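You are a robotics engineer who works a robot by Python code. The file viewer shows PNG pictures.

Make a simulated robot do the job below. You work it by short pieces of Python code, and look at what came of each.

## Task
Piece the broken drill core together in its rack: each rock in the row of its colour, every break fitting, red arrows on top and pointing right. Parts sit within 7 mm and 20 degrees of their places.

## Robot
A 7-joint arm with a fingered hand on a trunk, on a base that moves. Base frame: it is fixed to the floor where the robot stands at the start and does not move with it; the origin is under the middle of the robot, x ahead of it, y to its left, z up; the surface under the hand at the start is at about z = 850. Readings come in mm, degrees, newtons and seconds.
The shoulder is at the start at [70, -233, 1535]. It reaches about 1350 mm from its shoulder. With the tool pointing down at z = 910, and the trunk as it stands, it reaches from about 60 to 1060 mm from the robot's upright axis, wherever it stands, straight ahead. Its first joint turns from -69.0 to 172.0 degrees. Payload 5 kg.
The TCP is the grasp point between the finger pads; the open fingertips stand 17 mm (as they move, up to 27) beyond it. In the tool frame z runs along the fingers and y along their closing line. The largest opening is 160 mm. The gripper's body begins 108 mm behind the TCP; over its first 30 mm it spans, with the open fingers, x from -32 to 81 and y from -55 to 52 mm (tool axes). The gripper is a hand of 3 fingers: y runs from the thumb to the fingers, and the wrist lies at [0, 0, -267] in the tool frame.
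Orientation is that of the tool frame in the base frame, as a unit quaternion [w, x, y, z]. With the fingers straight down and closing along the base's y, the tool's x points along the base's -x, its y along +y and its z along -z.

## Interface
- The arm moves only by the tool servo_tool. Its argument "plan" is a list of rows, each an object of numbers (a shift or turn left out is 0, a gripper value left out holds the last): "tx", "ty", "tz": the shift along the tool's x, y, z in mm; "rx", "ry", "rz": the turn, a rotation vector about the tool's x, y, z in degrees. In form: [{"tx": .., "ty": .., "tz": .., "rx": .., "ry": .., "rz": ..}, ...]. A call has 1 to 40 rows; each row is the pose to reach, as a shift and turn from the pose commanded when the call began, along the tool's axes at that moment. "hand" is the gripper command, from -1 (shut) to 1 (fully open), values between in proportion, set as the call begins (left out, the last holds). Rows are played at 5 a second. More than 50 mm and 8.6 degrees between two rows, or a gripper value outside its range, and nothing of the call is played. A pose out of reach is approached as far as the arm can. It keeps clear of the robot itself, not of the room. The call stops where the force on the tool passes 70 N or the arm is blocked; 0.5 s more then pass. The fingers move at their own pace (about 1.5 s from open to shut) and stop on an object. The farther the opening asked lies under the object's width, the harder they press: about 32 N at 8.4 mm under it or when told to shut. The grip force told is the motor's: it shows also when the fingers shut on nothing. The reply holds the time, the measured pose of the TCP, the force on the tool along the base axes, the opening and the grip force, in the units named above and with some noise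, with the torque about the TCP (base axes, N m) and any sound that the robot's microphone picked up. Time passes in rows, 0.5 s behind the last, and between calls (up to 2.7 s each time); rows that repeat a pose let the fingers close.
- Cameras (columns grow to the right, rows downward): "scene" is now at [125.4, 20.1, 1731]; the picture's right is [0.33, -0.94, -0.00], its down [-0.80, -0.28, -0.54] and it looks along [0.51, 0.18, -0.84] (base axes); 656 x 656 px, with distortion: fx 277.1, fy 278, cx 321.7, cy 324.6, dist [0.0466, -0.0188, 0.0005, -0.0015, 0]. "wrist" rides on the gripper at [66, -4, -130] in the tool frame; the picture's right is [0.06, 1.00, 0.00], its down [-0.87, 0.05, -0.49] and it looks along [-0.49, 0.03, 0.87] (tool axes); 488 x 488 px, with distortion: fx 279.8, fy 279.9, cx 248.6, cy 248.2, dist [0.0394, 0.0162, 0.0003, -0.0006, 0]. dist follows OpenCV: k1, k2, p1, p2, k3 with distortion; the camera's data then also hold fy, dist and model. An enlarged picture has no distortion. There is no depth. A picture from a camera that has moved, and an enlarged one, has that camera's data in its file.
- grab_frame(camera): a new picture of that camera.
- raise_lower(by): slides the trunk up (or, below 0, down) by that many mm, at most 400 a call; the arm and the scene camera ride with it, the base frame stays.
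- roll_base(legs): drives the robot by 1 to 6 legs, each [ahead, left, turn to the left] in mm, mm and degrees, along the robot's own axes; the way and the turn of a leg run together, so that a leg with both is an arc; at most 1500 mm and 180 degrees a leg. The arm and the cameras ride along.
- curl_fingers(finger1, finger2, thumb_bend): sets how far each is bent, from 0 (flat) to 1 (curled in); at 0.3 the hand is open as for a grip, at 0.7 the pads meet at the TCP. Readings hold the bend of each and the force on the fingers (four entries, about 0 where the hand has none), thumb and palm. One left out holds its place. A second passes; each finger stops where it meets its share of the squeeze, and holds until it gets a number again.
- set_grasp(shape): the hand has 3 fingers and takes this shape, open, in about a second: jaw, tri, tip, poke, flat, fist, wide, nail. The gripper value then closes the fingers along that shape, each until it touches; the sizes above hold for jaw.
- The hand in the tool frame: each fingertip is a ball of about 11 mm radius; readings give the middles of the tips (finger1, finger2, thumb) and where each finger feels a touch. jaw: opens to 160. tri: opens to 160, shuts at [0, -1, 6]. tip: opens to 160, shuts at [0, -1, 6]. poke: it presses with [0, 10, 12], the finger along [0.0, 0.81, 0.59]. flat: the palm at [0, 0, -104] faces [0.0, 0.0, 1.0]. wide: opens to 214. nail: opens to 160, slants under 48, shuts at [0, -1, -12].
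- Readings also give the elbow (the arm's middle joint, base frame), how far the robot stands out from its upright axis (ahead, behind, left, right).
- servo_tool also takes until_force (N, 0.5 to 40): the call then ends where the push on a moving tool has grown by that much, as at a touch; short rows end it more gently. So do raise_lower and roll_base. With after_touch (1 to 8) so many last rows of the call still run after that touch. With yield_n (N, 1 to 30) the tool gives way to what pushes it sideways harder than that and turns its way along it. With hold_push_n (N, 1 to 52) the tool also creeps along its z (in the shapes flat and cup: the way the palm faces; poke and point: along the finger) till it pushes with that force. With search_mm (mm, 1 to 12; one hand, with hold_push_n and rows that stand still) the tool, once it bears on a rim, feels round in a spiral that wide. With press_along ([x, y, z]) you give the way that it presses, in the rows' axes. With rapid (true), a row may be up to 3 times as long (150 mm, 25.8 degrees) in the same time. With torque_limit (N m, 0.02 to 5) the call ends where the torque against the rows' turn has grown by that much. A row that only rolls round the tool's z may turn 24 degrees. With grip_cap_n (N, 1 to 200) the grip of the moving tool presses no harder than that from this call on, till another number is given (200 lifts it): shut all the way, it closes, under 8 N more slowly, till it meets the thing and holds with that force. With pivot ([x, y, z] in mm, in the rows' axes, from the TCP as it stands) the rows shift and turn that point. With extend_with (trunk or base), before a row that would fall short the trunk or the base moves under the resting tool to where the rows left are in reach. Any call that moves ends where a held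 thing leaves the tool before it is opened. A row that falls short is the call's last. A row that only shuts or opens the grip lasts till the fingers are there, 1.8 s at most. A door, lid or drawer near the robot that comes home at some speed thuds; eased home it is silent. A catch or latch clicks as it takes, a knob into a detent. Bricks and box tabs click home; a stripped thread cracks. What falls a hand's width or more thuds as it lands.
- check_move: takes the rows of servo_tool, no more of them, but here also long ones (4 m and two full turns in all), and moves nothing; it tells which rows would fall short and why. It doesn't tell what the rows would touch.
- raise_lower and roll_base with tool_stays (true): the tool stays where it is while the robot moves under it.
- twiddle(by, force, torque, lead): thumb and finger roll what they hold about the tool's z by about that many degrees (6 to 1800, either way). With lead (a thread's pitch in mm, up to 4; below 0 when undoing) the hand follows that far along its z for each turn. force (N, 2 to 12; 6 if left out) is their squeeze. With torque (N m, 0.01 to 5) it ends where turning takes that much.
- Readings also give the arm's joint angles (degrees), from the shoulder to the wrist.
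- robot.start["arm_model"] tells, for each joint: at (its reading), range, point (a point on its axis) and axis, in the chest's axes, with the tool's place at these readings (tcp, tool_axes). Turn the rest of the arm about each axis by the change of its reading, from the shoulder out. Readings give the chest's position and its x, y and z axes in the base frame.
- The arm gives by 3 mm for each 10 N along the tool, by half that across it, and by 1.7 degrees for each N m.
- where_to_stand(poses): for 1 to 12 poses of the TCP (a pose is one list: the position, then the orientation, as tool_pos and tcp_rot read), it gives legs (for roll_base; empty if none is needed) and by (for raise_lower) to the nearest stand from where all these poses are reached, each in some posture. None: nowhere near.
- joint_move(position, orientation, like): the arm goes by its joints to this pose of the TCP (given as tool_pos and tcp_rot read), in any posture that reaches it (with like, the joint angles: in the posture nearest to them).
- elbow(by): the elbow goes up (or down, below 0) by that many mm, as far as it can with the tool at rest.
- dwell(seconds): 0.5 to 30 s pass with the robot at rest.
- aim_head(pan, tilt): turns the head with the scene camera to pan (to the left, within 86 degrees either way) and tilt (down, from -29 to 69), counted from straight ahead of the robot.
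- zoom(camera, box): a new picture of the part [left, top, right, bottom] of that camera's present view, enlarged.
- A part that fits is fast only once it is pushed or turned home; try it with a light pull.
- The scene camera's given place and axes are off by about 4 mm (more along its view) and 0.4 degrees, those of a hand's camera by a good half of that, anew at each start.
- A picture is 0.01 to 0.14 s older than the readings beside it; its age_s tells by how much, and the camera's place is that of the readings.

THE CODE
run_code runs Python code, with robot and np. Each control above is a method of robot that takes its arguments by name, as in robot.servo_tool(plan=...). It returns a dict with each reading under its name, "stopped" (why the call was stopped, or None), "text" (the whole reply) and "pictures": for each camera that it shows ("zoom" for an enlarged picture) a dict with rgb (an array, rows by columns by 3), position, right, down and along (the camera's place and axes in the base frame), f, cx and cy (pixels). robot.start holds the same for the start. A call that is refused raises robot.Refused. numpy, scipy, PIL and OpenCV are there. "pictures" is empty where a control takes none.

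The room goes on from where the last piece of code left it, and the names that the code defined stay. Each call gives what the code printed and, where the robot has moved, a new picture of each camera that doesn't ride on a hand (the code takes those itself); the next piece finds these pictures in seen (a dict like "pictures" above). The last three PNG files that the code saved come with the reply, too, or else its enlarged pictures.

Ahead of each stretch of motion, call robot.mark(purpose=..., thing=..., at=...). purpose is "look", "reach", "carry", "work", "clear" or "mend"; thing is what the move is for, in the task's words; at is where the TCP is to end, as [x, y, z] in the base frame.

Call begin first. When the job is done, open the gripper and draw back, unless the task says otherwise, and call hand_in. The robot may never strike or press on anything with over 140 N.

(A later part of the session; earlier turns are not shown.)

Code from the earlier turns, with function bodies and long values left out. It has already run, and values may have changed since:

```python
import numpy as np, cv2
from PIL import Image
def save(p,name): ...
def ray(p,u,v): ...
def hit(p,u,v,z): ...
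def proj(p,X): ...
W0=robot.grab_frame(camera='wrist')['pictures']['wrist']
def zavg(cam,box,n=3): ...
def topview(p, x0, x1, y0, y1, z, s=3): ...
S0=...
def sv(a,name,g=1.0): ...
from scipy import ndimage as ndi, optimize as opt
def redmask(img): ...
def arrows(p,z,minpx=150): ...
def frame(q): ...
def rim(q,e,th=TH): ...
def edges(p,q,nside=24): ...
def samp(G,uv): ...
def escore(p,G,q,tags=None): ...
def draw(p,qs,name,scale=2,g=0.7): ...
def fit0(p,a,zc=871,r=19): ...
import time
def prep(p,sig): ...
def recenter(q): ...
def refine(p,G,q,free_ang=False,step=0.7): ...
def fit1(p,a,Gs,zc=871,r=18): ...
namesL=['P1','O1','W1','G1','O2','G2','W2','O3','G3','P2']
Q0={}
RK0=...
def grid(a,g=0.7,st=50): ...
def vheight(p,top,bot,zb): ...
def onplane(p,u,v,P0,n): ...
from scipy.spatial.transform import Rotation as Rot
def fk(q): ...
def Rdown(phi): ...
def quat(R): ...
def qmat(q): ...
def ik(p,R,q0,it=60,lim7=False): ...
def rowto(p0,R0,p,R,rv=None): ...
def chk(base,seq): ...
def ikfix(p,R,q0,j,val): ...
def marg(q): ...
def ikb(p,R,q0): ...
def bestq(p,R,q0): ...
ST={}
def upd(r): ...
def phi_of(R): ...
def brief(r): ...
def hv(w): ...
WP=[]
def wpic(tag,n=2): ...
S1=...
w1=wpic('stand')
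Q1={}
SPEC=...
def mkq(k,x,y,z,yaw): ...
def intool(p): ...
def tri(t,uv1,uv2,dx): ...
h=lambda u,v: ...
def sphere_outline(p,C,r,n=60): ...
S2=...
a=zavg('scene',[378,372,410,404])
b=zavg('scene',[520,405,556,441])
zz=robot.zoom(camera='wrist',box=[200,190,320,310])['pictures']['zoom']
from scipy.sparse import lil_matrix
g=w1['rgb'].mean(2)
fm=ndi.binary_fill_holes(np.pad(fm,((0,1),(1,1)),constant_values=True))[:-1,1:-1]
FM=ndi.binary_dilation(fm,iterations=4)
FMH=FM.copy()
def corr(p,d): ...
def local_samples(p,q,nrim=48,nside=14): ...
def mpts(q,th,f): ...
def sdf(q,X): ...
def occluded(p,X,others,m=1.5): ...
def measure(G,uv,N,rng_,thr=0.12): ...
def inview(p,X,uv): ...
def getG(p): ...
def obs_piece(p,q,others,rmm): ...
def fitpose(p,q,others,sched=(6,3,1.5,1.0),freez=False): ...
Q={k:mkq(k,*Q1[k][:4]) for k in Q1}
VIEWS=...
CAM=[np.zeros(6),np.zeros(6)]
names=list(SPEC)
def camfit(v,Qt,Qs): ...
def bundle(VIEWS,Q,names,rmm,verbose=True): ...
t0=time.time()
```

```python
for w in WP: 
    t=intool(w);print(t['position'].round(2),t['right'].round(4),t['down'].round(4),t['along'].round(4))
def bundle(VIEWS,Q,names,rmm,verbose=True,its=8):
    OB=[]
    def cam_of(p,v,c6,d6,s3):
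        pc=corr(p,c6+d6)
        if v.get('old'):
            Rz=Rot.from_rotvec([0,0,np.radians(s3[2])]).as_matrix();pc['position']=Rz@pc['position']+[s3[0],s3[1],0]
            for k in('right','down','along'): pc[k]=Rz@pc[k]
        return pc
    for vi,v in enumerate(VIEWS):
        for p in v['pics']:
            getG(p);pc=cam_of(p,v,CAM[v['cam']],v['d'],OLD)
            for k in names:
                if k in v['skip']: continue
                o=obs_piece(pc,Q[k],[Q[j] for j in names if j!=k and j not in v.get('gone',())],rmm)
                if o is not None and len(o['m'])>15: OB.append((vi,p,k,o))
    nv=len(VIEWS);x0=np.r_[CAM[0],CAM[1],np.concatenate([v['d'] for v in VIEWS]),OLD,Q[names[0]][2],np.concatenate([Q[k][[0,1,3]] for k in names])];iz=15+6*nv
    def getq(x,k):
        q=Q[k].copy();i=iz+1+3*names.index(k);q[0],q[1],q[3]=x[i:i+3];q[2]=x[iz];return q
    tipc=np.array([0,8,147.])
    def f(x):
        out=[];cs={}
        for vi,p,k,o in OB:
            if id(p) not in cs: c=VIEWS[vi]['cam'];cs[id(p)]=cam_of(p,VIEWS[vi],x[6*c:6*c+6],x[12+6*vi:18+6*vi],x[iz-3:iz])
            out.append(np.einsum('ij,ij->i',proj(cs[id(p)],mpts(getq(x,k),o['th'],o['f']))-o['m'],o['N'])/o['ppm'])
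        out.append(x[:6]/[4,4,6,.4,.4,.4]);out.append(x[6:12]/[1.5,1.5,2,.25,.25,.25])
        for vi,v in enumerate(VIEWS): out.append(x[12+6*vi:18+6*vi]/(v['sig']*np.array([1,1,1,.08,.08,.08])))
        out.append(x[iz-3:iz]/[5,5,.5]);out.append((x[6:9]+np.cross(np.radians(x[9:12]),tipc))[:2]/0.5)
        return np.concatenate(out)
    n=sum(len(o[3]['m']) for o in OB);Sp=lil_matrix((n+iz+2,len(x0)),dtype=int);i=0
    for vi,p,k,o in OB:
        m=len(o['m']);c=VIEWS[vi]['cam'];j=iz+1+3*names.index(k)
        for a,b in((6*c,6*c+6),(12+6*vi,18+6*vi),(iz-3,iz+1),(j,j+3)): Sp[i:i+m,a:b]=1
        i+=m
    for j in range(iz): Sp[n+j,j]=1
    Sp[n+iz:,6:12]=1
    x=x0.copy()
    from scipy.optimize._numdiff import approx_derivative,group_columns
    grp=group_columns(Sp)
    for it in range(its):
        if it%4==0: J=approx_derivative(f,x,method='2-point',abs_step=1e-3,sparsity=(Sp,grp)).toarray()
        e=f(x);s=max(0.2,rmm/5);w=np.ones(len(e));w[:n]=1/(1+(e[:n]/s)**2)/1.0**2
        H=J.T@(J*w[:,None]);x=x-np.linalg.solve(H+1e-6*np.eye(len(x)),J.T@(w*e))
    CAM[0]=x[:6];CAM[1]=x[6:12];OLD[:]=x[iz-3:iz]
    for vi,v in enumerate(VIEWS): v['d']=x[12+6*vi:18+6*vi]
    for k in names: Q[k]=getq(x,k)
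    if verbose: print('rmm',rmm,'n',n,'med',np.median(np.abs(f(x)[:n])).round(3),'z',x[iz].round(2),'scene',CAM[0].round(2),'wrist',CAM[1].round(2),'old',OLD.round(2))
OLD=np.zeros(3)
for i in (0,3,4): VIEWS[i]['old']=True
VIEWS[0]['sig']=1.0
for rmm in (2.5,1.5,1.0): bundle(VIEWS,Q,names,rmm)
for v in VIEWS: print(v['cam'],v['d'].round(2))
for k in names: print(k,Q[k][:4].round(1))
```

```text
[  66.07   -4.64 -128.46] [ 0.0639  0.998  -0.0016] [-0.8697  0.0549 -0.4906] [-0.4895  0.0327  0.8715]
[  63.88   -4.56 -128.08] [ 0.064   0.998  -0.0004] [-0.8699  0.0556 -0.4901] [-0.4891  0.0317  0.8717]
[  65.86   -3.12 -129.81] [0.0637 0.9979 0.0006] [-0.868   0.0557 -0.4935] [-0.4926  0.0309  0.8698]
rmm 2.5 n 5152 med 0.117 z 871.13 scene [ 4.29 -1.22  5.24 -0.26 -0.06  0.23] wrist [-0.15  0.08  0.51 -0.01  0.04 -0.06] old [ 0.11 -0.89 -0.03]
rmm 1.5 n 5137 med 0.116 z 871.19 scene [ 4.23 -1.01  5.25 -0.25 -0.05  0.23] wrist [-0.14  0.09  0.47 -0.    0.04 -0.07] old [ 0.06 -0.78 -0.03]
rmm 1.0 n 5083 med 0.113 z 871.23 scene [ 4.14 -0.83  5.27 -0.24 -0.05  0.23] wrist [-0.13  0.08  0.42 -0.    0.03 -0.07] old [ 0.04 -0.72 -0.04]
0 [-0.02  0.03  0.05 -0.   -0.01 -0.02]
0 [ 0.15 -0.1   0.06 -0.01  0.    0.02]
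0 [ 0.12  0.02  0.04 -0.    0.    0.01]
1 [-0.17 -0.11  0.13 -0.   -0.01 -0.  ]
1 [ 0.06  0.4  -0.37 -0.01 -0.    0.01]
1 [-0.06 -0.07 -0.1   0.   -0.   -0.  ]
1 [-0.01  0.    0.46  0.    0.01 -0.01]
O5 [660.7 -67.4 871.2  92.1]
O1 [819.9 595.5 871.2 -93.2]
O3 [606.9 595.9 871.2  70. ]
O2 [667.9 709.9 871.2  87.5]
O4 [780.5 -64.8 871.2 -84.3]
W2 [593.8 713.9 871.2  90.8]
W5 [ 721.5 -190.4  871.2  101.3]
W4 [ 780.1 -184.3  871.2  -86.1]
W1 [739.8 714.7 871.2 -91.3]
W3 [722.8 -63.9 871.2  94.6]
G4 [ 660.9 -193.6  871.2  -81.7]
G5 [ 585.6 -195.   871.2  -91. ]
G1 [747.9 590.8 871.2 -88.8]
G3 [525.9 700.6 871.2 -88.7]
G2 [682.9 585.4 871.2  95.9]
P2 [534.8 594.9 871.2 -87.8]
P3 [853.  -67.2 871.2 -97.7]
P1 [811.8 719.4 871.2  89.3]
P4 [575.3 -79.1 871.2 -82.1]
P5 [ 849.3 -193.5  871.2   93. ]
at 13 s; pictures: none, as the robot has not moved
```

```python
def sc(p,old=False):
    pc=corr(p,CAM[0]+(VIEWS[0]['d'] if old else 0))
    if old:
        Rz=Rot.from_rotvec([0,0,np.radians(OLD[2])]).as_matrix();pc['position']=Rz@pc['position']+[OLD[0],OLD[1],0]
        for k in('right','down','along'): pc[k]=Rz@pc[k]
    return pc
def wc(p): return corr(p,CAM[1])
def tri2(obs):
    r=opt.least_squares(lambda X:np.concatenate([proj(p,X)[0]-uv for p,uv in obs]),[600,200,880.]);return r.x,np.abs(r.fun).max()
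o={k:sc(v,True) for k,v in RK0.items()};n2={k:sc(v) for k,v in S2.items()}
C={}
for nm,ob in dict(NLi=[(o['nl'],(376,342)),(n2['nl'],(390,414))],NLo=[(o['nl'],(349,337)),(n2['nl'],(359,408))],NLb=[(o['nl'],(398,391)),(n2['nl'],(367,448))],
   NRi=[(o['nr'],(336,385)),(n2['nr'],(469,464))],NRo=[(o['nr'],(367,391)),(n2['nr'],(509,473))],NRb=[(o['nr'],(322,430)),(n2['nr'],(388,485))],
   FLi=[(o['fl'],(411,213)),(n2['KL'],(213,71))],FRi=[(o['fr'],(366,212)),(n2['KR'],(433,79))]).items():
    C[nm],e=tri2(ob);print(nm,C[nm].round(1),round(e,1))
print(np.linalg.norm(C['NLi']-C['NRi']),np.linalg.norm(C['FLi']-C['FRi']),np.linalg.norm(C['NLi']-C['FLi']),np.linalg.norm(C['NRi']-C['FRi']))
es=(C['NRi']-C['NLi']+C['FRi']-C['FLi']);es[2]=0;es/=np.linalg.norm(es);et=np.array([-es[1],es[0],0]);print(np.degrees(np.arctan2(es[1],es[0])),np.degrees(np.arctan2(*(C['FLi']-C['NLi']+C['FRi']-C['NRi'])[[1,0]])))
for uv in[(376,219),(373,210),(355,275),(384,374),(404,396),(400,405),(378,412),(336,45),(357,62)]:
    X=onplane(n2['nr'],*uv,C['NRi'],es);print(uv,round((X-C['NRi'])@et,1),round(X[2],1))
for uv in[(478,197),(476,204),(468,250),(420,319),(417,328),(422,341),(528,88),(525,97)]:
    X=onplane(o['nl'],*uv,C['NLi'],es);print(uv,round((X-C['NLi'])@et,1),round(X[2],1))
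for uv in[(401,291),(400,295),(393,341),(354,389),(351,398),(308,486),(307,490),(301,534),(260,589),(257,597)]:
    X=onplane(o['fl'],*uv,C['NLi'],es);print(uv,round((X-C['NLi'])@et,1),round(X[2],1))
```

```text
NLi [532.4 432.9 884.2] 0.7
NLo [531.3 439.4 884.8] 0.5
NLb [532.6 432.8 861.3] 0.2
NRi [559.4  14.8 884.9] 0.4
NRo [560.    7.9 885.3] 0.2
NRb [560.   15.  860.8] 2.2
FLi [811.7 451.5 883.9] 1.3
FRi [838.3  33.7 885.1] 0.8
418.9741913582628 418.61064097052014 279.8764977568599 279.47382486646774
-86.33164104541653 3.8352576877667155
(376, 219) 53.1 868.4
(373, 210) 55.1 867.9
(355, 275) 43.7 859.8
(384, 374) 22.4 864.3
(404, 396) 16.8 869.3
(400, 405) 15.4 867.7
(378, 412) 15.5 861.0
(336, 45) 91.7 863.7
(357, 62) 86.2 869.4
(478, 197) 54.7 867.6
(476, 204) 53.0 866.8
(468, 250) 43.9 859.4
(420, 319) 17.7 867.4
(417, 328) 15.5 866.7
(422, 341) 15.3 860.8
(528, 88) 88.2 868.7
(525, 97) 85.9 868.0
(401, 291) 264.4 869.3
(400, 295) 263.4 868.8
(393, 341) 254.2 860.0
(354, 389) 228.0 869.4
(351, 398) 225.4 868.6
(308, 486) 193.3 869.1
(307, 490) 192.3 868.6
(301, 534) 184.0 860.0
(260, 589) 158.0 868.3
(257, 597) 155.7 867.9
at 13 s; pictures: none, as the robot has not moved
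```

```python
MOUNT_t=np.array([65.8,-4.1,-129.7])
ax=np.mean([[intool(w)[k] for k in('right','down','along')] for w in WP],0).T;U_,_,V_=np.linalg.svd(ax);MOUNT_R=U_@V_
def tool_from_cam(p):
    A=np.stack([p['right'],p['down'],p['along']],1);U_,_,V_=np.linalg.svd(A);R=U_@V_@MOUNT_R.T
    return p['position']-R@MOUNT_t,R
MS=[]
def look(tag,zoom=None,held=False):
    p=wpic(tag,1);p['mask']=FMH if held else FM
    MS.append(intool(p));ST['p'],ST['R']=tool_from_cam(p);p['tp'],p['tR']=ST['p'].copy(),ST['R'].copy();ST['w']=p
    if zoom is not None:
        z=robot.zoom(camera='wrist',box=zoom)['pictures']['zoom'];z['mask']=p['mask'];z['base']=p;ST['wz']=z
    return p
GC=np.array([0,-0.7,5.5])   # where a gripped core's axis lies, tool frame
def Rtool(phi,tilt=0.): return Rdown(phi)@Rot.from_rotvec([np.radians(tilt),0,0]).as_matrix()
def mkrows(P,Rs):
    rows=[];prev=np.zeros(3)
    for p,R in zip(P,Rs):
        rv=Rot.from_matrix(ST['R'].T@R).as_rotvec();n=np.linalg.norm(rv)
        if n>1e-6:
            alt=rv*(1-2*np.pi/n)
            if np.linalg.norm(alt-prev)<np.linalg.norm(rv-prev): rv=alt
        prev=rv;rows.append({k:round(v,3) for k,v in rowto(ST['p'],ST['R'],p,None,np.degrees(rv)).items()})
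    return rows
def slerp(R0,R1,s): return R0@Rot.from_rotvec(Rot.from_matrix(R0.T@R1).as_rotvec()*s).as_matrix()
def descend(pt,Rt,zfix=42,steps=None):
    """down to pt; sideways and turn corrections are done by zfix mm above it"""
    p0,R0=ST['p'],ST['R'];H=p0[2]-pt[2];n=max(5,int(H/16)+2)
    u=np.arange(1,n+1)/n;s=u*u*(3-2*u);s=0.6*s+0.4*(1-(1-u)**2);P=[];Rs=[]
    for a in s:
        z=p0[2]-H*a;c=min(1,(p0[2]-z)/max(H-zfix,1));
        P.append(np.r_[p0[:2]+(pt[:2]-p0[:2])*c,z]);Rs.append(slerp(R0,Rt,c))
    return P,Rs
look('P2');print(ST['p'].round(2),phi_of(ST['R']),ST['R'][:,2].round(4))
q=Q['P2'];Rt=Rtool(q[3]);pt=q[:3]-Rt@GC+[0,0,-0.5];print(pt)
P,Rs=descend(pt,Rt);print(np.round(P,1))
robot.mark(purpose='reach',thing='first granite piece',at=pt.round(1).tolist())
r=upd(robot.servo_tool(plan=mkrows(P,Rs)));brief(r)
w=look('P2low');print(ST['p'].round(2),phi_of(ST['R']),ST['R'][:,2].round(4))
draw(wc(w),{'P2':Q['P2'],'G3':Q['G3'],'O3':Q['O3']},'w.png',g=0.6)
```

```text
[536.83 596.83 990.78] -87.74068192878559 [-0.0006  0.0011 -1.    ]
[534.10768835 594.86222334 876.22511122]
[[536.4 596.5 978.8]
 [535.8 596.1 964. ]
 [535.2 595.7 947.5]
 [534.6 595.2 930.4]
 [534.1 594.9 913.9]
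 [534.1 594.9 899.1]
 [534.1 594.9 887.2]
 [534.1 594.9 879.1]
 [534.1 594.9 876.2]]
t 15.4 pos [533.2, 594.7, 876.1] phi -87.73 z [-0.0028 -0.0029] F [0.0, 0.5, 0.1] w 44.7 g 0.1 q [82.4, 8.8, -123.9, 115.1, -60.7, -21.2, 10.5] stop None
[534.26 595.8  875.76] -87.8079844892251 [-0.001  -0.0008 -1.    ]
at 15 s; pictures: scene, w.png
```

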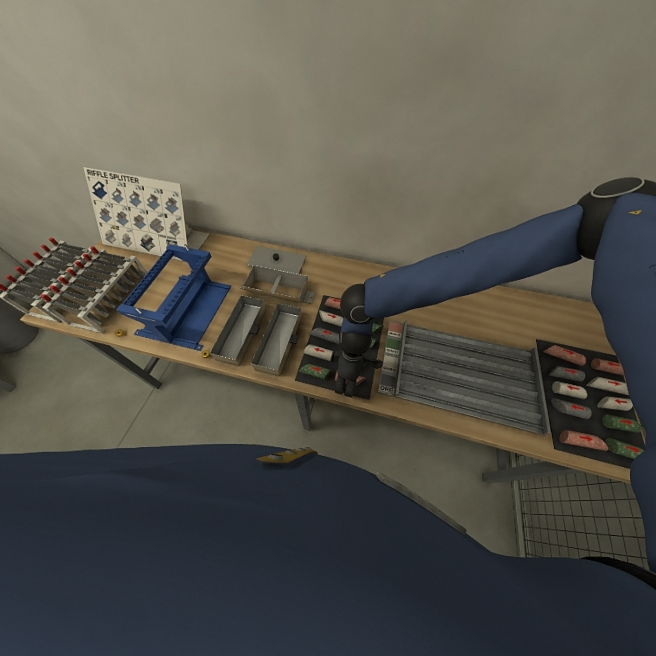

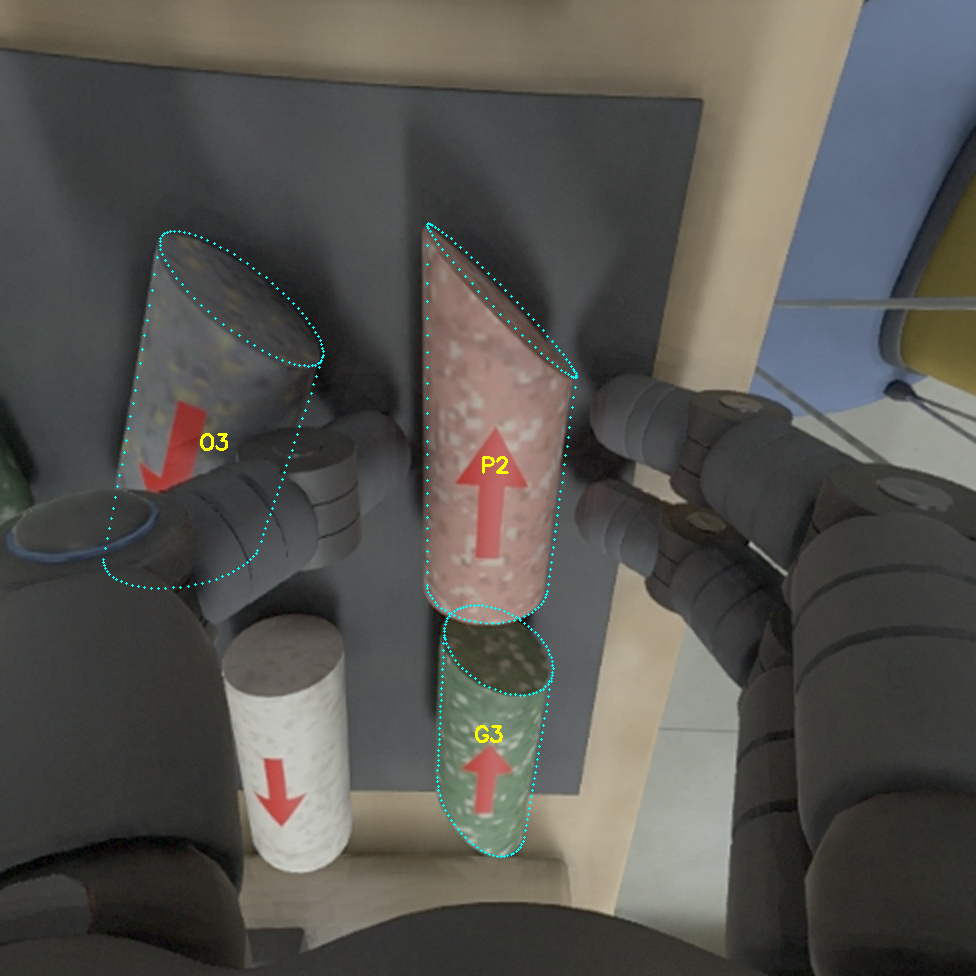

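```python
r=upd(robot.servo_tool(plan=[dict(tx=0,ty=0,tz=0)],hand=hv(24),grip_cap_n=20));print(r['text'])
w=look('P2grip',zoom=[150,90,390,330],held=True);print(ST['p'].round(2))
def fit_held(p,k,q0,others=(),sched=(4,2.5,1.5,1.0),full=True):
    """piece pose in the tool frame: returns centre, yaw, pitch, roll (tool x along +-axis)"""
    # work in a frame glued to the piece guess, and move the camera instead
    Rw=q0['R'];cw=q0['c'];pc=wc(p);getG(p);pc['G']=p['G'];qq=mkq(k,0,0,0,0)
    for rmm in sched:
        def cam(c,R):
            o=dict(pc);o['position']=R.T@(pc['position']-c)
            for a in('right','down','along'): o[a]=R.T@pc[a]
            return o
        o=obs_piece(cam(cw,Rw),qq,[],rmm)
        X=mpts(qq,o['th'],o['f'])
        def mk(x): return cw+Rw@x[:3],Rw@Rot.from_rotvec(np.radians(x[3:6])).as_matrix()
        f=lambda x:np.r_[np.einsum('ij,ij->i',proj(cam(*mk(x)),X)-o['m'],o['N'])/o['ppm'],x*np.array([.02,.02,.1,.1,.1,.03])]
        r=opt.least_squares(f,np.zeros(6),loss='cauchy',f_scale=max(0.15,rmm/6));cw,Rw=mk(r.x)
    return dict(c=cw,R=Rw,n=len(X),med=np.median(np.abs(r.fun[:-6])),cam=cam(cw,Rw),q=qq)
def Ryaw(y): return Rot.from_rotvec([0,0,np.radians(y)]).as_matrix()
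def ypr(R): return Rot.from_matrix(R).as_euler('ZYX',degrees=True)
h=fit_held(ST['wz'],'P2',dict(c=Q['P2'][:3],R=Ryaw(Q['P2'][3])));print(h['c'].round(2),ypr(h['R']).round(2),h['n'],h['med'],'in tool',(ST['R'].T@(h['c']-ST['p'])).round(2))
draw(h['cam'],{'':h['q']},'w.png',g=0.6)
```

```text
time_s: 16.4
tool_pos: [534.4, 593.8, 875.9]
tcp_rot: [0.001, 0.721, -0.693, 0.0]
ft_force: [0.5, -0.3, -0.2]
mean force: [0.03, -0.02, 0.1]
torque: [0.02, 0.03, 0.01]
width: 31.8
grasp_force: 20.1
shape: jaw
bend: [0.63, 0.63, 0.62]
finger forces: [8.9, 9.0, 0.0, 0.0, 18.0, 0.0]
fingertips: [[15.0, 25.1, 6.0], [-15.0, 25.6, 5.7], [0.2, -27.3, 4.8]]
touch: [[14.9, 17.7, 5.8], [-14.7, 18.2, 6.0], [0.6, -18.0, 4.7]]
joint angles: [82.4, 8.8, -123.9, 115.0, -60.6, -21.3, 10.4]
elbow: [682.8, 255.8, 1440.9]
joints allow a turn about the tool's z of: [160.0, -190.0]
trunk travel left (down, up): [-926.0, 14.0]
robot x, y, heading: [59.6, 547.2, -0.0]
stands out: [717.0, 280.0, 280.0, 384.0]
chest position: [68.7, 542.6, 1536.0]
chest axes: [[1.0, -0.0033, -0.0046], [0.0033, 1.0, 0.0019], [0.0046, -0.0019, 1.0]]
head pan, tilt: [19.2, 57.2]
[534.74 595.73 874.62]
[534.68 594.86 870.58] [-87.58  -0.27   0.  ] 11 0.030310523743090075 in tool [0.86 0.1  4.04]
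at 16 s; pictures: scene, w.png
```

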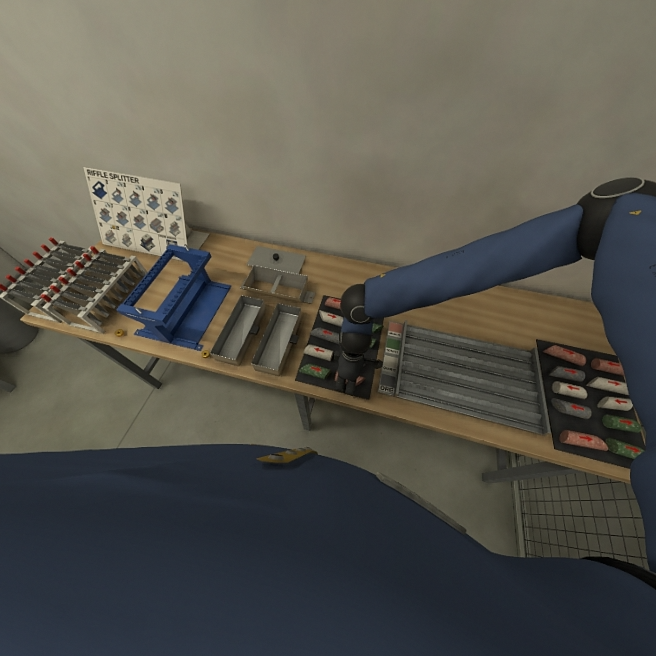

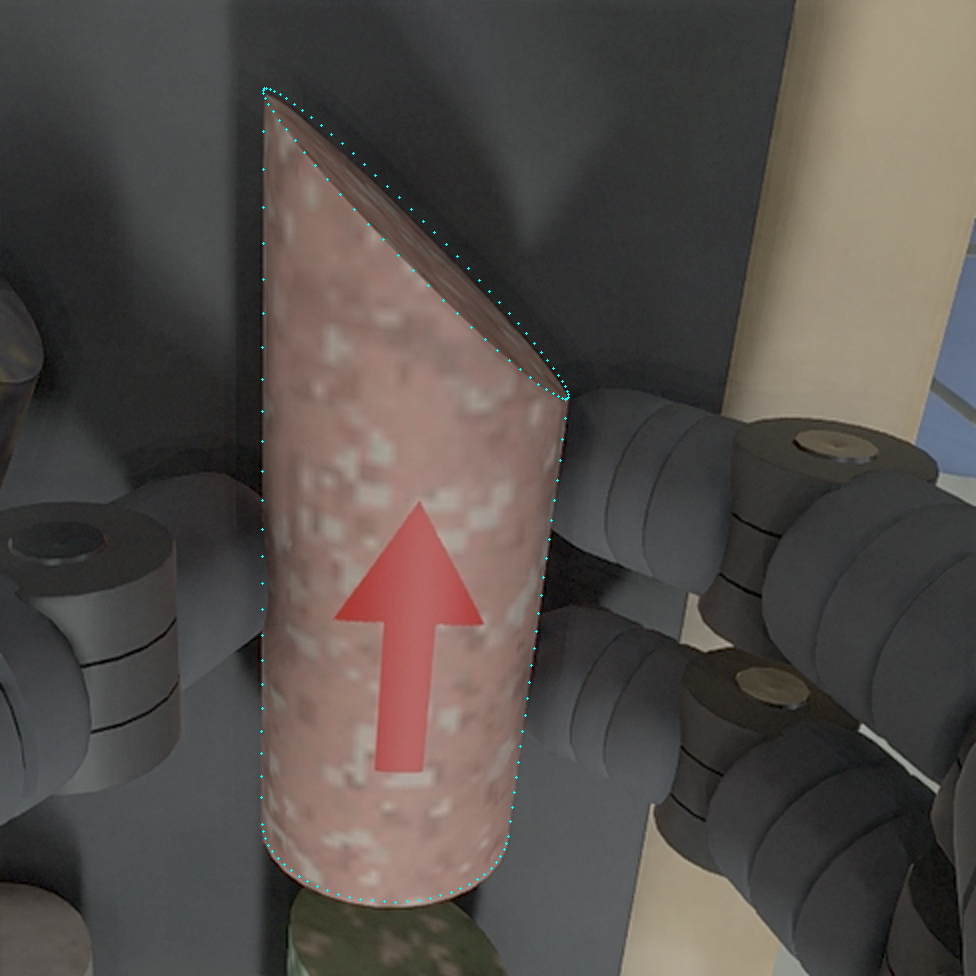

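```python
hh=lambda u,v:np.array([(u+.5)/2-.5,(v+.5)/2-.5])
ST['wz']['mask']=None
h=fit_held(ST['wz'],'P2',dict(c=Q['P2'][:3],R=Ryaw(Q['P2'][3])));print(h['c'].round(2),ypr(h['R']).round(2),h['n'],h['med'],'in tool',(ST['R'].T@(h['c']-ST['p'])).round(2))
for z in (18,18.5,19):
    print(z,[onplane(h['cam'],*hh(*uv),np.array([0,0,z]),np.array([0,0,1.]))[:2].round(2) for uv in [(419,501),(334,619),(484,624),(375,772),(423,773),(384,622),(436,624)]])
zz2=dict(wc(zz));q=Q['G3'];zz2['position']=Ryaw(q[3]).T@(zz2['position']-q[:3])
for a in('right','down','along'): zz2[a]=Ryaw(q[3]).T@zz2[a]
for z in (18,18.5,19):
    print(z,[onplane(zz2,*hh(*uv),np.array([0,0,z]),np.array([0,0,1.]))[:2].round(2) for uv in [(409,632),(330,726),(468,736),(364,864),(410,867)]])
Image.fromarray(np.hstack([FM,FMH]).astype(np.uint8)*255).save('m.png')
print([m['position'].round(2) for m in MS])
```

```text
[534.66 595.62 870.75] [-87.66  -0.25   2.99] 46 0.043223919646216094 in tool [0.1  0.08 3.87]
18 [array([18.04,  0.26]), array([3.24, 8.89]), array([ 3.2, -8.3]), array([-18.02,   3.12]), array([-18.02,  -2.82]), array([3.05, 3.19]), array([ 3.  , -2.77])]
18.5 [array([18.25,  0.3 ]), array([3.51, 8.9 ]), array([ 3.47, -8.21]), array([-17.66,   3.15]), array([-17.66,  -2.76]), array([3.32, 3.23]), array([ 3.28, -2.71])]
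19 [array([18.46,  0.35]), array([3.78, 8.91]), array([ 3.74, -8.13]), array([-17.29,   3.19]), array([-17.29,  -2.7 ]), array([3.6 , 3.26]), array([ 3.55, -2.65])]
18 [array([17.61, -0.34]), array([2.9 , 8.25]), array([ 2.79, -8.97]), array([-18.48,   2.39]), array([-18.48,  -3.55])]
18.5 [array([17.94, -0.31]), array([3.27, 8.26]), array([ 3.15, -8.92]), array([-18.07,   2.42]), array([-18.07,  -3.52])]
19 [array([18.27, -0.28]), array([3.63, 8.27]), array([ 3.51, -8.87]), array([-17.66,   2.44]), array([-17.67,  -3.48])]
[array([  65.86,   -3.12, -129.81]), array([  65.02,   -4.87, -129.23]), array([  63.91,   -4.3 , -128.42])]
at 16 s; pictures: m.png
```

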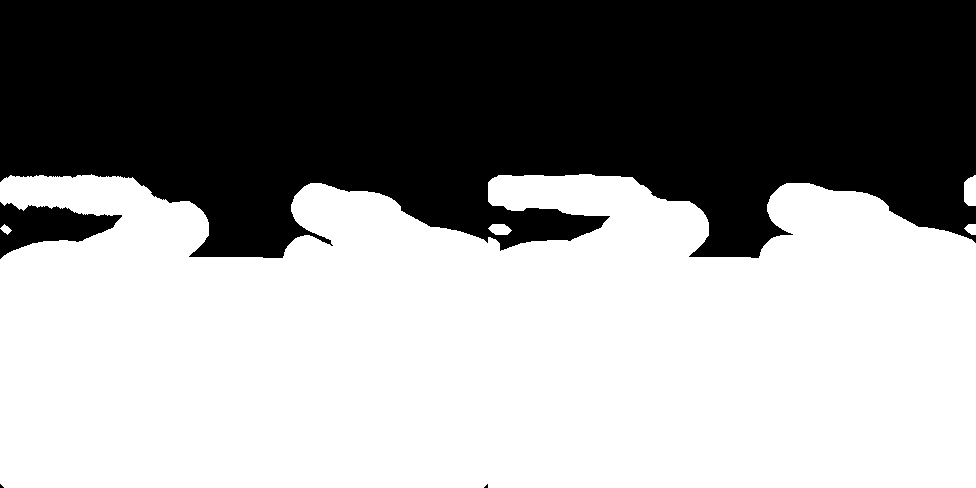

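```python
m=np.zeros((976,976),np.uint8)
for poly in ([(0,505),(70,488),(160,488),(235,455),(245,430),(330,420),(375,408),(412,440),(410,480),(365,520),(362,555),(310,575),(215,630),(240,750),(245,976),(0,976)],
 [(976,485),(850,460),(795,425),(770,395),(690,388),(640,370),(595,385),(586,420),(610,455),(670,480),(670,500),(620,476),(582,490),(572,520),(600,560),(645,585),(660,610),(735,690),(725,976),(976,976)],[(0,895),(976,895),(976,976),(0,976)]):
    cv2.fillPoly(m,[np.array(poly,np.int32)],1)
FM0=m[::2,::2]>0;FM=ndi.binary_dilation(FM0,iterations=5);FMH=FM.copy()
for sh in range(1,15): FMH[:,sh:248]|=FM[:,:248-sh];FMH[:,248:488-sh]|=FM[:,248+sh:]
AZ=18.3;APOLY=np.array([(18,0),(3,8.55),(3,3),(-18,3),(-18,-3),(3,-3),(3,-8.55),(18,0)],float)
AX=[];AT=[]
for a,b in zip(APOLY[:-1],APOLY[1:]):
    L=np.linalg.norm(b-a);n=max(1,int(L/3))
    for f in (np.arange(n)+1)/(n+1): AX.append(np.r_[a+(b-a)*f,AZ]);AT.append(np.r_[(b-a)/L,0])
AX=np.array(AX);AT=np.array(AT)
def tolocal(pc,c,R):
    o=dict(pc);o['position']=R.T@(pc['position']-c)
    for a in('right','down','along'): o[a]=R.T@pc[a]
    return o
def occl2(pc,Xw,others,m=1.5):
    V=pc['position']-Xw;V/=np.linalg.norm(V,axis=1)[:,None];ts=np.arange(0,160,3.);Y=(Xw[:,None]+V[:,None]*ts[None,:,None]).reshape(-1,3);oc=np.zeros(len(Xw),bool)
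    for k,s in others.items():
        if np.linalg.norm(s['c']-Xw.mean(0))<240: oc|=(sdf(mkq(k,0,0,0,0),(Y-s['c'])@s['R']).reshape(len(Xw),-1).min(1)<m)
    return oc
def fit6(pcs,k,s0,others={},sig=(20,20,5,10,5,15),sched=(4,2.5,1.5,1.0),arrow=True,rims=(0,1),zmin=None):
    """pcs: corrected cameras with 'G'. sig: priors on (along, across, up, yaw, pitch, roll)"""
    c,R=s0['c'].copy(),s0['R'].copy();qq=mkq(k,0,0,0,0);sg=np.array(sig,float)[[0,1,2,5,4,3]];tot=np.zeros(6)
    for rmm in sched:
        OB=[]
        for pc in pcs:
            lc=tolocal(pc,c,R)
            if -lc['position']@lc['along']<50: continue
            th,f,N=local_samples(lc,qq);kk=np.array([(a not in(0,1)) or (a in rims) for a in f]);X=mpts(qq,th,f)[kk];N=N[kk]
            if zmin is not None: kk=X[:,2]>zmin;X=X[kk];N=N[kk]
            if arrow:
                tn=proj(lc,AX+AT*.3)-proj(lc,AX-AT*.3);tn/=np.linalg.norm(tn,axis=1)[:,None];X=np.vstack([X,AX]);N=np.vstack([N,np.stack([-tn[:,1],tn[:,0]],1)])
            uv=proj(lc,X);kk=inview(lc,X,uv)
            if kk.sum()<8: continue
            if others: kk&=~occl2(pc,X@R.T+c,others)
            if kk.sum()<8: continue
            ppm=pc['f']/(-lc['position']@lc['along']);m,ok,st=measure(pc['G'],uv[kk],N[kk],max(1.5,rmm*ppm))
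            OB.append((pc,X[kk][ok],N[kk][ok],m[ok],ppm))
        if not OB or sum(len(o[1]) for o in OB)<10: return None
        def mk(x): return c+R@x[:3],R@Rot.from_rotvec(np.radians(x[3:6])).as_matrix()
        s=max(0.15,rmm/6)
        def f(x):
            cc,RR=mk(x);e=np.concatenate([np.einsum('ij,ij->i',proj(pc,X@RR.T+cc)-m,N)/ppm for pc,X,N,m,ppm in OB]);return e
        x=np.zeros(6)
        for it in range(8):
            e=f(x)
            if it%4==0: J=np.stack([(f(x+np.eye(6)[i]*1e-3)-e)/1e-3 for i in range(6)],1)
            w=1/(1+(e/(s*(3 if it<2 else 1)))**2)/0.4**2
            x=x-np.linalg.solve(J.T@(J*w[:,None])+np.diag(1/sg**2),J.T@(w*e)+(x+tot)/sg**2)
        e=f(x);c,R=mk(x);tot+=x
    return dict(c=c,R=R,n=len(e),med=float(np.median(np.abs(e))),inl=float((np.abs(e)<0.4).mean()))
def wcg(p): getG(p);return wc(p)
def scg(p): getG(p);return sc(p)
def draw6(pc,S,name,scale=2,g=0.65):
    im=np.clip(255*(np.clip(np.asarray(pc['rgb'],float),0,255)/255)**g,0,255).astype(np.uint8);im=cv2.resize(im,None,fx=scale,fy=scale,interpolation=cv2.INTER_CUBIC)
    for k,s in S.items():
        lc=tolocal(pc,s['c'],s['R'])
        if -lc['position']@lc['along']<50: continue
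        for u in np.vstack([edges(lc,mkq(k,0,0,0,0))[0],proj(lc,AX)]):
            if abs(u).max()<3000: cv2.circle(im,(int(round((u[0]+.5)*scale-.5)),int(round((u[1]+.5)*scale-.5))),1,(0,255,255),-1)
    if name: Image.fromarray(im).save(name)
    return im
S={k:dict(c=Q[k][:3].copy(),R=Ryaw(Q[k][3])) for k in names}
def show(k,s): print(k,s['c'].round(2),'ypr',ypr(s['R']).round(2),s.get('n'),round(s.get('med',0),3),round(s.get('inl',0),2))
h=fit6([wcg(ST['wz'])],'P2',S['P2']);show('P2',h);print((ST['R'].T@(h['c']-ST['p'])).round(2))
# rack frame
RK=dict(yaw=-86.28,O=np.array([532.45,432.6,878.]),L=418.,t=[35.1,105.2,175.3,245.4])
def rk_axes(): R=Ryaw(RK['yaw']);return R[:,0],R[:,1]
def rk_pt(row,s): es,et=rk_axes();return RK['O']+es*s+et*RK['t'][row]
def rk_co(c): es,et=rk_axes();d=c-RK['O'];return np.array([d@es,d@et,d[2]])
def carry(pt,phi1,tilt1=0.,apex=None,up0=40,dn1=0,phi0=None,step=44,rstep=8.0):
    """smooth path from the present pose to pt: straight up by up0, then an arc; turning only once clear"""
    p0=ST['p'].copy();R0=ST['R'];f0=phi_of(R0) if phi0 is None else phi0
    D=np.linalg.norm(pt[:2]-p0[:2]);a=p0+[0,0,up0];b=pt+[0,0,dn1]
    if apex is None: apex=max(a[2],b[2])+min(30,12+D*0.05)
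    t=np.linspace(0,1,400);sx=t*t*(3-2*t);base=a[2]+(b[2]-a[2])*sx
    sh=np.sin(np.pi*t)**0.9;z=base+(apex-base)*sh
    C=np.vstack([np.linspace(p0,a,40,endpoint=False),np.c_[a[:2]+np.outer(sx,b[:2]-a[:2]),z],np.linspace(b,pt,21)[1:]])
    ft=np.r_[np.zeros(40),np.clip((t-0.10)/0.82,0,1),np.ones(20)];ft=0.5*ft+0.5*ft*ft*(3-2*ft)
    E0=Rdown(f0).T@R0;E1=Rot.from_rotvec([np.radians(tilt1),0,0]).as_matrix()
    dz=np.abs(np.diff(C[:,2]));cost=np.maximum(np.hypot(np.linalg.norm(np.diff(C[:,:2],axis=0),axis=1),dz*1.9)/step,np.abs(np.diff(ft))*(abs(phi1-f0)+abs(tilt1)+1)/rstep);cum=np.r_[0,np.cumsum(cost)]
    n=int(np.ceil(cum[-1]+2.3));w=np.ones(n);w[0]=0.3;w[1]=0.7;w[-1]=0.25;w[-2]=0.6;w[-3]=0.9;u=np.cumsum(w)/w.sum()*cum[-1]
    P=np.stack([np.interp(u,cum,C[:,i]) for i in range(3)],1);F=np.interp(u,cum,ft)
    return list(P),[Rdown(f0+(phi1-f0)*f)@slerp(E0,E1,f) for f in F]
pt=rk_pt(3,40+3)+[0,0,5.5+55]
P,Rs=carry(pt,RK['yaw'],up0=45);print(np.round(P,0));rows=mkrows(P,Rs);print(robot.check_move(plan=rows)['text'])
```

```text
P2 [534.69 595.4  870.82] ypr [-87.66   0.13   2.12] 74 0.035 0.97
[0.33 0.07 3.8 ]
[[535. 596. 881.]
 [535. 596. 897.]
 [535. 596. 919.]
 [545. 587. 940.]
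 [571. 567. 954.]
 [602. 543. 962.]
 [635. 518. 965.]
 [669. 492. 966.]
 [702. 466. 964.]
 [735. 441. 959.]
 [763. 419. 952.]
 [778. 407. 944.]
 [780. 406. 938.]]
every row is in reach
fingertips at the last pose, as now bent (base frame): [[757.0, 389.0, 933.0], [755.0, 419.0, 933.0], [807.0, 407.0, 935.0]]
at 16 s; pictures: scene
```

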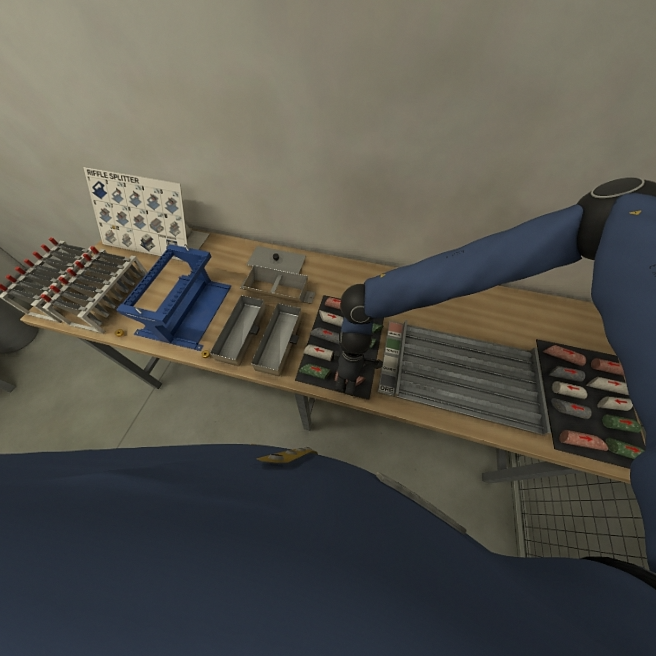

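```python
HT=dict(c=ST['R'].T@(h['c']-ST['p']),R=ST['R'].T@h['R'])
robot.mark(purpose='carry',thing='first granite piece',at=rk_pt(3,41.5).round(1).tolist())
r=upd(robot.servo_tool(plan=rows));brief(r);print(r['touch'],r['fingertips'])
w=look('P2hov',zoom=[130,70,390,330],held=True);ST['wz']['mask']=None;print(ST['p'].round(2),phi_of(ST['R']),ST['R'][:,2].round(4),pt)
h=fit6([wcg(ST['wz'])],'P2',dict(c=ST['p']+ST['R']@HT['c'],R=ST['R']@HT['R']));show('P2',h);print((ST['R'].T@(h['c']-ST['p'])).round(2),ypr(HT['R']),ypr(ST['R'].T@h['R']))
def rack_lines():
    L=[];es,et=rk_axes();O=RK['O']*[1,1,0]
    pt=lambda s,t,z:O+es*s+et*t+[0,0,z]
    for s in(0,-8,RK['L'],RK['L']+8): L.append((pt(s,0,885),pt(s,280,885)))
    for s in(0,RK['L']): L.append((pt(s,0,860),pt(s,280,860)))
    for t in RK['t']:
        for dv,z in((-18,869),(18,869),(-8.7,860),(8.7,860)): L.append((pt(0,t+dv,z),pt(RK['L'],t+dv,z)))
    return L
def drawrack(im,pc,scale=2,step=4):
    for a,b in rack_lines():
        X=np.linspace(a,b,int(np.linalg.norm(b-a)/step));Y=X-pc['position'];k=(Y@pc['along'])>0.45*np.linalg.norm(Y,axis=1)
        if k.any():
            for u in proj(pc,X[k]):
                if abs(u).max()<3000: cv2.circle(im,(int(round((u[0]+.5)*scale-.5)),int(round((u[1]+.5)*scale-.5))),1,(255,255,0),-1)
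    return im
Image.fromarray(drawrack(draw6(wc(w),{'P2':h},None),wc(w))).save('w.png')
Image.fromarray(drawrack(draw6(wc(ST['wz']),{'P2':h},None),wc(ST['wz']))).save('wz.png')
```

```text
t 19.5 pos [780.1, 406.6, 939.5] phi -86.03 z [ 0.0071 -0.0012] F [0.1, -0.4, -1.4] w 31.9 g 20.0 q [93.1, 27.2, -124.9, 100.9, -56.6, -3.9, -22.3] stop None
[[15.5, 18.1, 6.0], [-15.9, 17.4, 5.5], [0.2, -17.6, 4.5]] [[15.5, 25.4, 6.2], [-14.8, 25.9, 6.1], [-0.5, -26.2, 4.6]]
[780.87 405.91 938.97] -86.07393683052639 [ 0.0059  0.0003 -1.    ] [780.12281755 405.61230934 938.5       ]
P2 [780.72 405.92 934.57] ypr [-86.05   0.38   2.18] 75 0.053 0.97
[-0.03  0.17  4.4 ] [  -0.06792651   -0.19991404 -177.89885838] [  -0.0249977    -0.38639211 -178.15929124]
at 19 s; pictures: scene, w.png, wz.png
```

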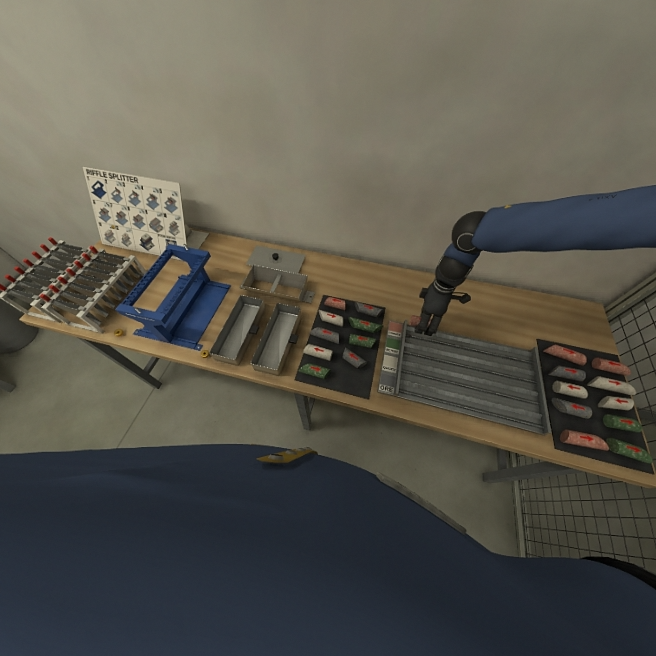

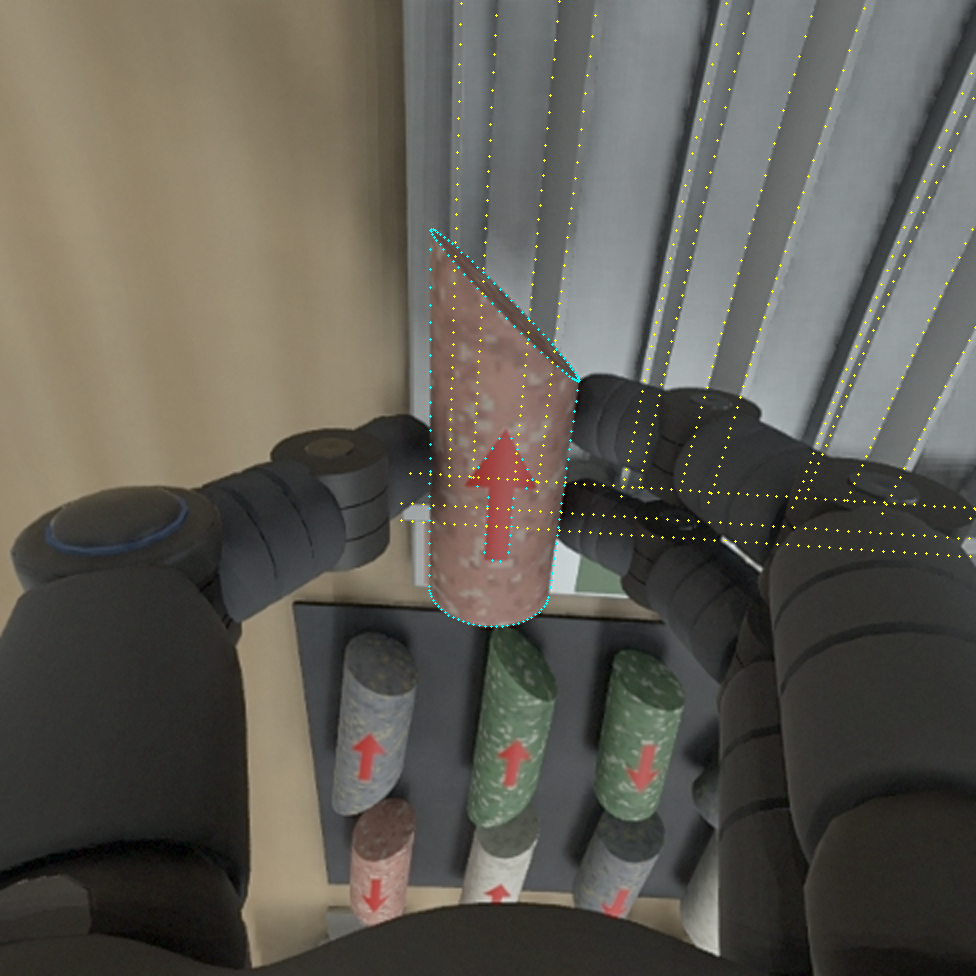

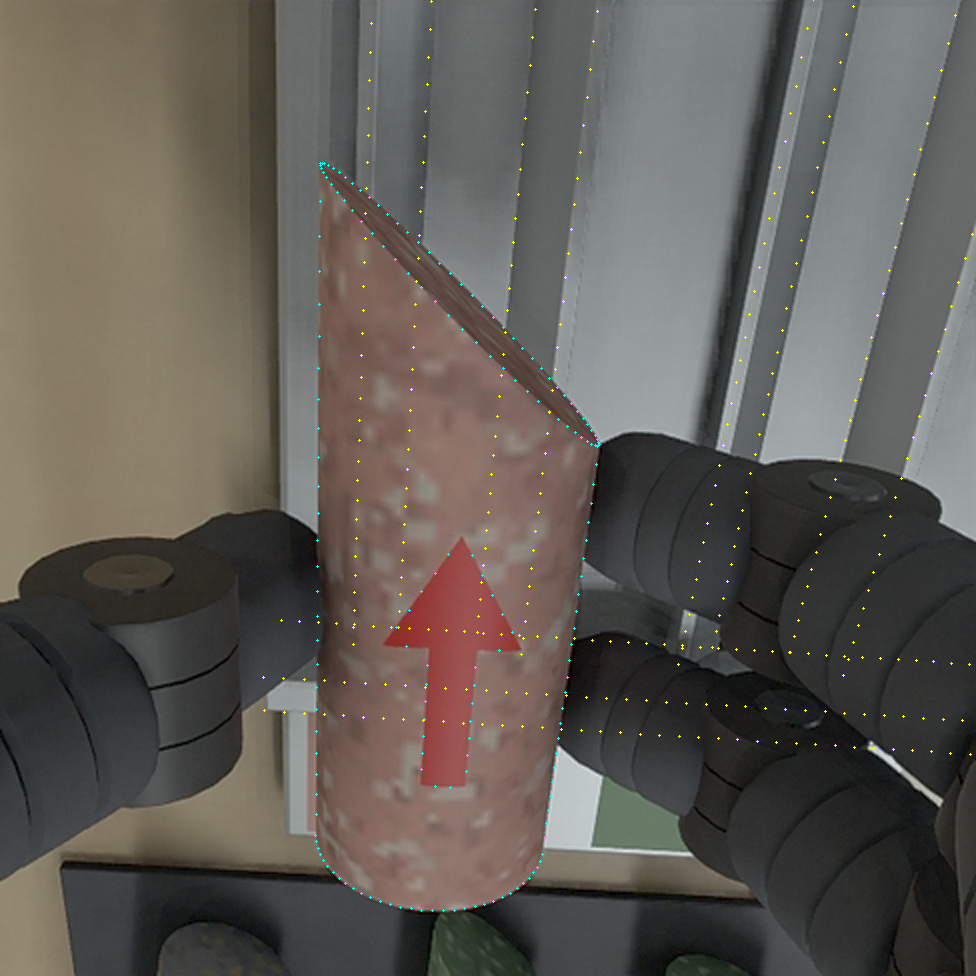

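```python
def place_path(h,row,s_end,s_in,dz=-0.4,dt=0.):
    """h: held piece in the base frame now. The piece goes down at s_in and closes up to s_end over the last mm."""
    Hc=ST['R'].T@(h['c']-ST['p']);HR=ST['R'].T@h['R']
    Rt=Ryaw(RK['yaw'])@HR.T;es,et=rk_axes()
    pt=rk_pt(row,s_in)+et*dt+[0,0,1.2]-Rt@Hc
    P,Rs=descend(pt,Rt,zfix=38)
    pe=rk_pt(row,s_end)+et*dt+[0,0,dz]-Rt@Hc
    P[-1]=pt+(pe-pt)*[.35,.35,0]
    P+=[pt+(pe-pt)*[.9,.9,.4],pe];Rs+=[Rt,Rt]
    return P,Rs,pe
P,Rs,pe=place_path(h,3,41.5,43.2);print(np.round(P,1))
r=upd(robot.servo_tool(plan=mkrows(P,Rs)));brief(r);print(r['torque'])
HT=dict(c=np.array([0,0.15,4.4]),R=w['tR'].T@h['R'])
w=look('P2set',zoom=[130,70,390,330],held=True);ST['wz']['mask']=None;print(ST['p'].round(2),pe.round(2))
h=fit6([wcg(ST['wz'])],'P2',dict(c=ST['p']+ST['R']@HT['c'],R=ST['R']@HT['R']));show('P2',h);print(rk_co(h['c']).round(2),(ST['R'].T@(h['c']-ST['p'])).round(2))
Image.fromarray(drawrack(draw6(wc(ST['wz']),{'P2':h},None),wc(ST['wz']))).save('wz.png')
```

```text
[[780.6 405.6 927.5]
 [780.5 405.4 913.1]
 [780.5 405.4 898.8]
 [780.5 405.4 887.9]
 [780.4 406.  883.6]
 [780.4 407.  883. ]
 [780.3 407.1 882. ]]
t 21.2 pos [779.9, 406.9, 884.4] phi -86.35 z [-0.0379 -0.0083] F [0.2, -0.3, 1.1] w 31.9 g 20.1 q [87.1, 26.1, -123.0, 95.0, -57.5, -3.9, -25.7] stop None
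[0.02, -0.01, 0.0]
[780.47 406.4  882.54] [780.34 407.13 881.99]
P2 [780.15 406.1  878.57] ypr [-86.33  -0.    -0.21] 74 0.046 0.97
[ 42.51 245.46   0.57] [0.25 0.19 3.97]
at 21 s; pictures: scene, wz.png
```

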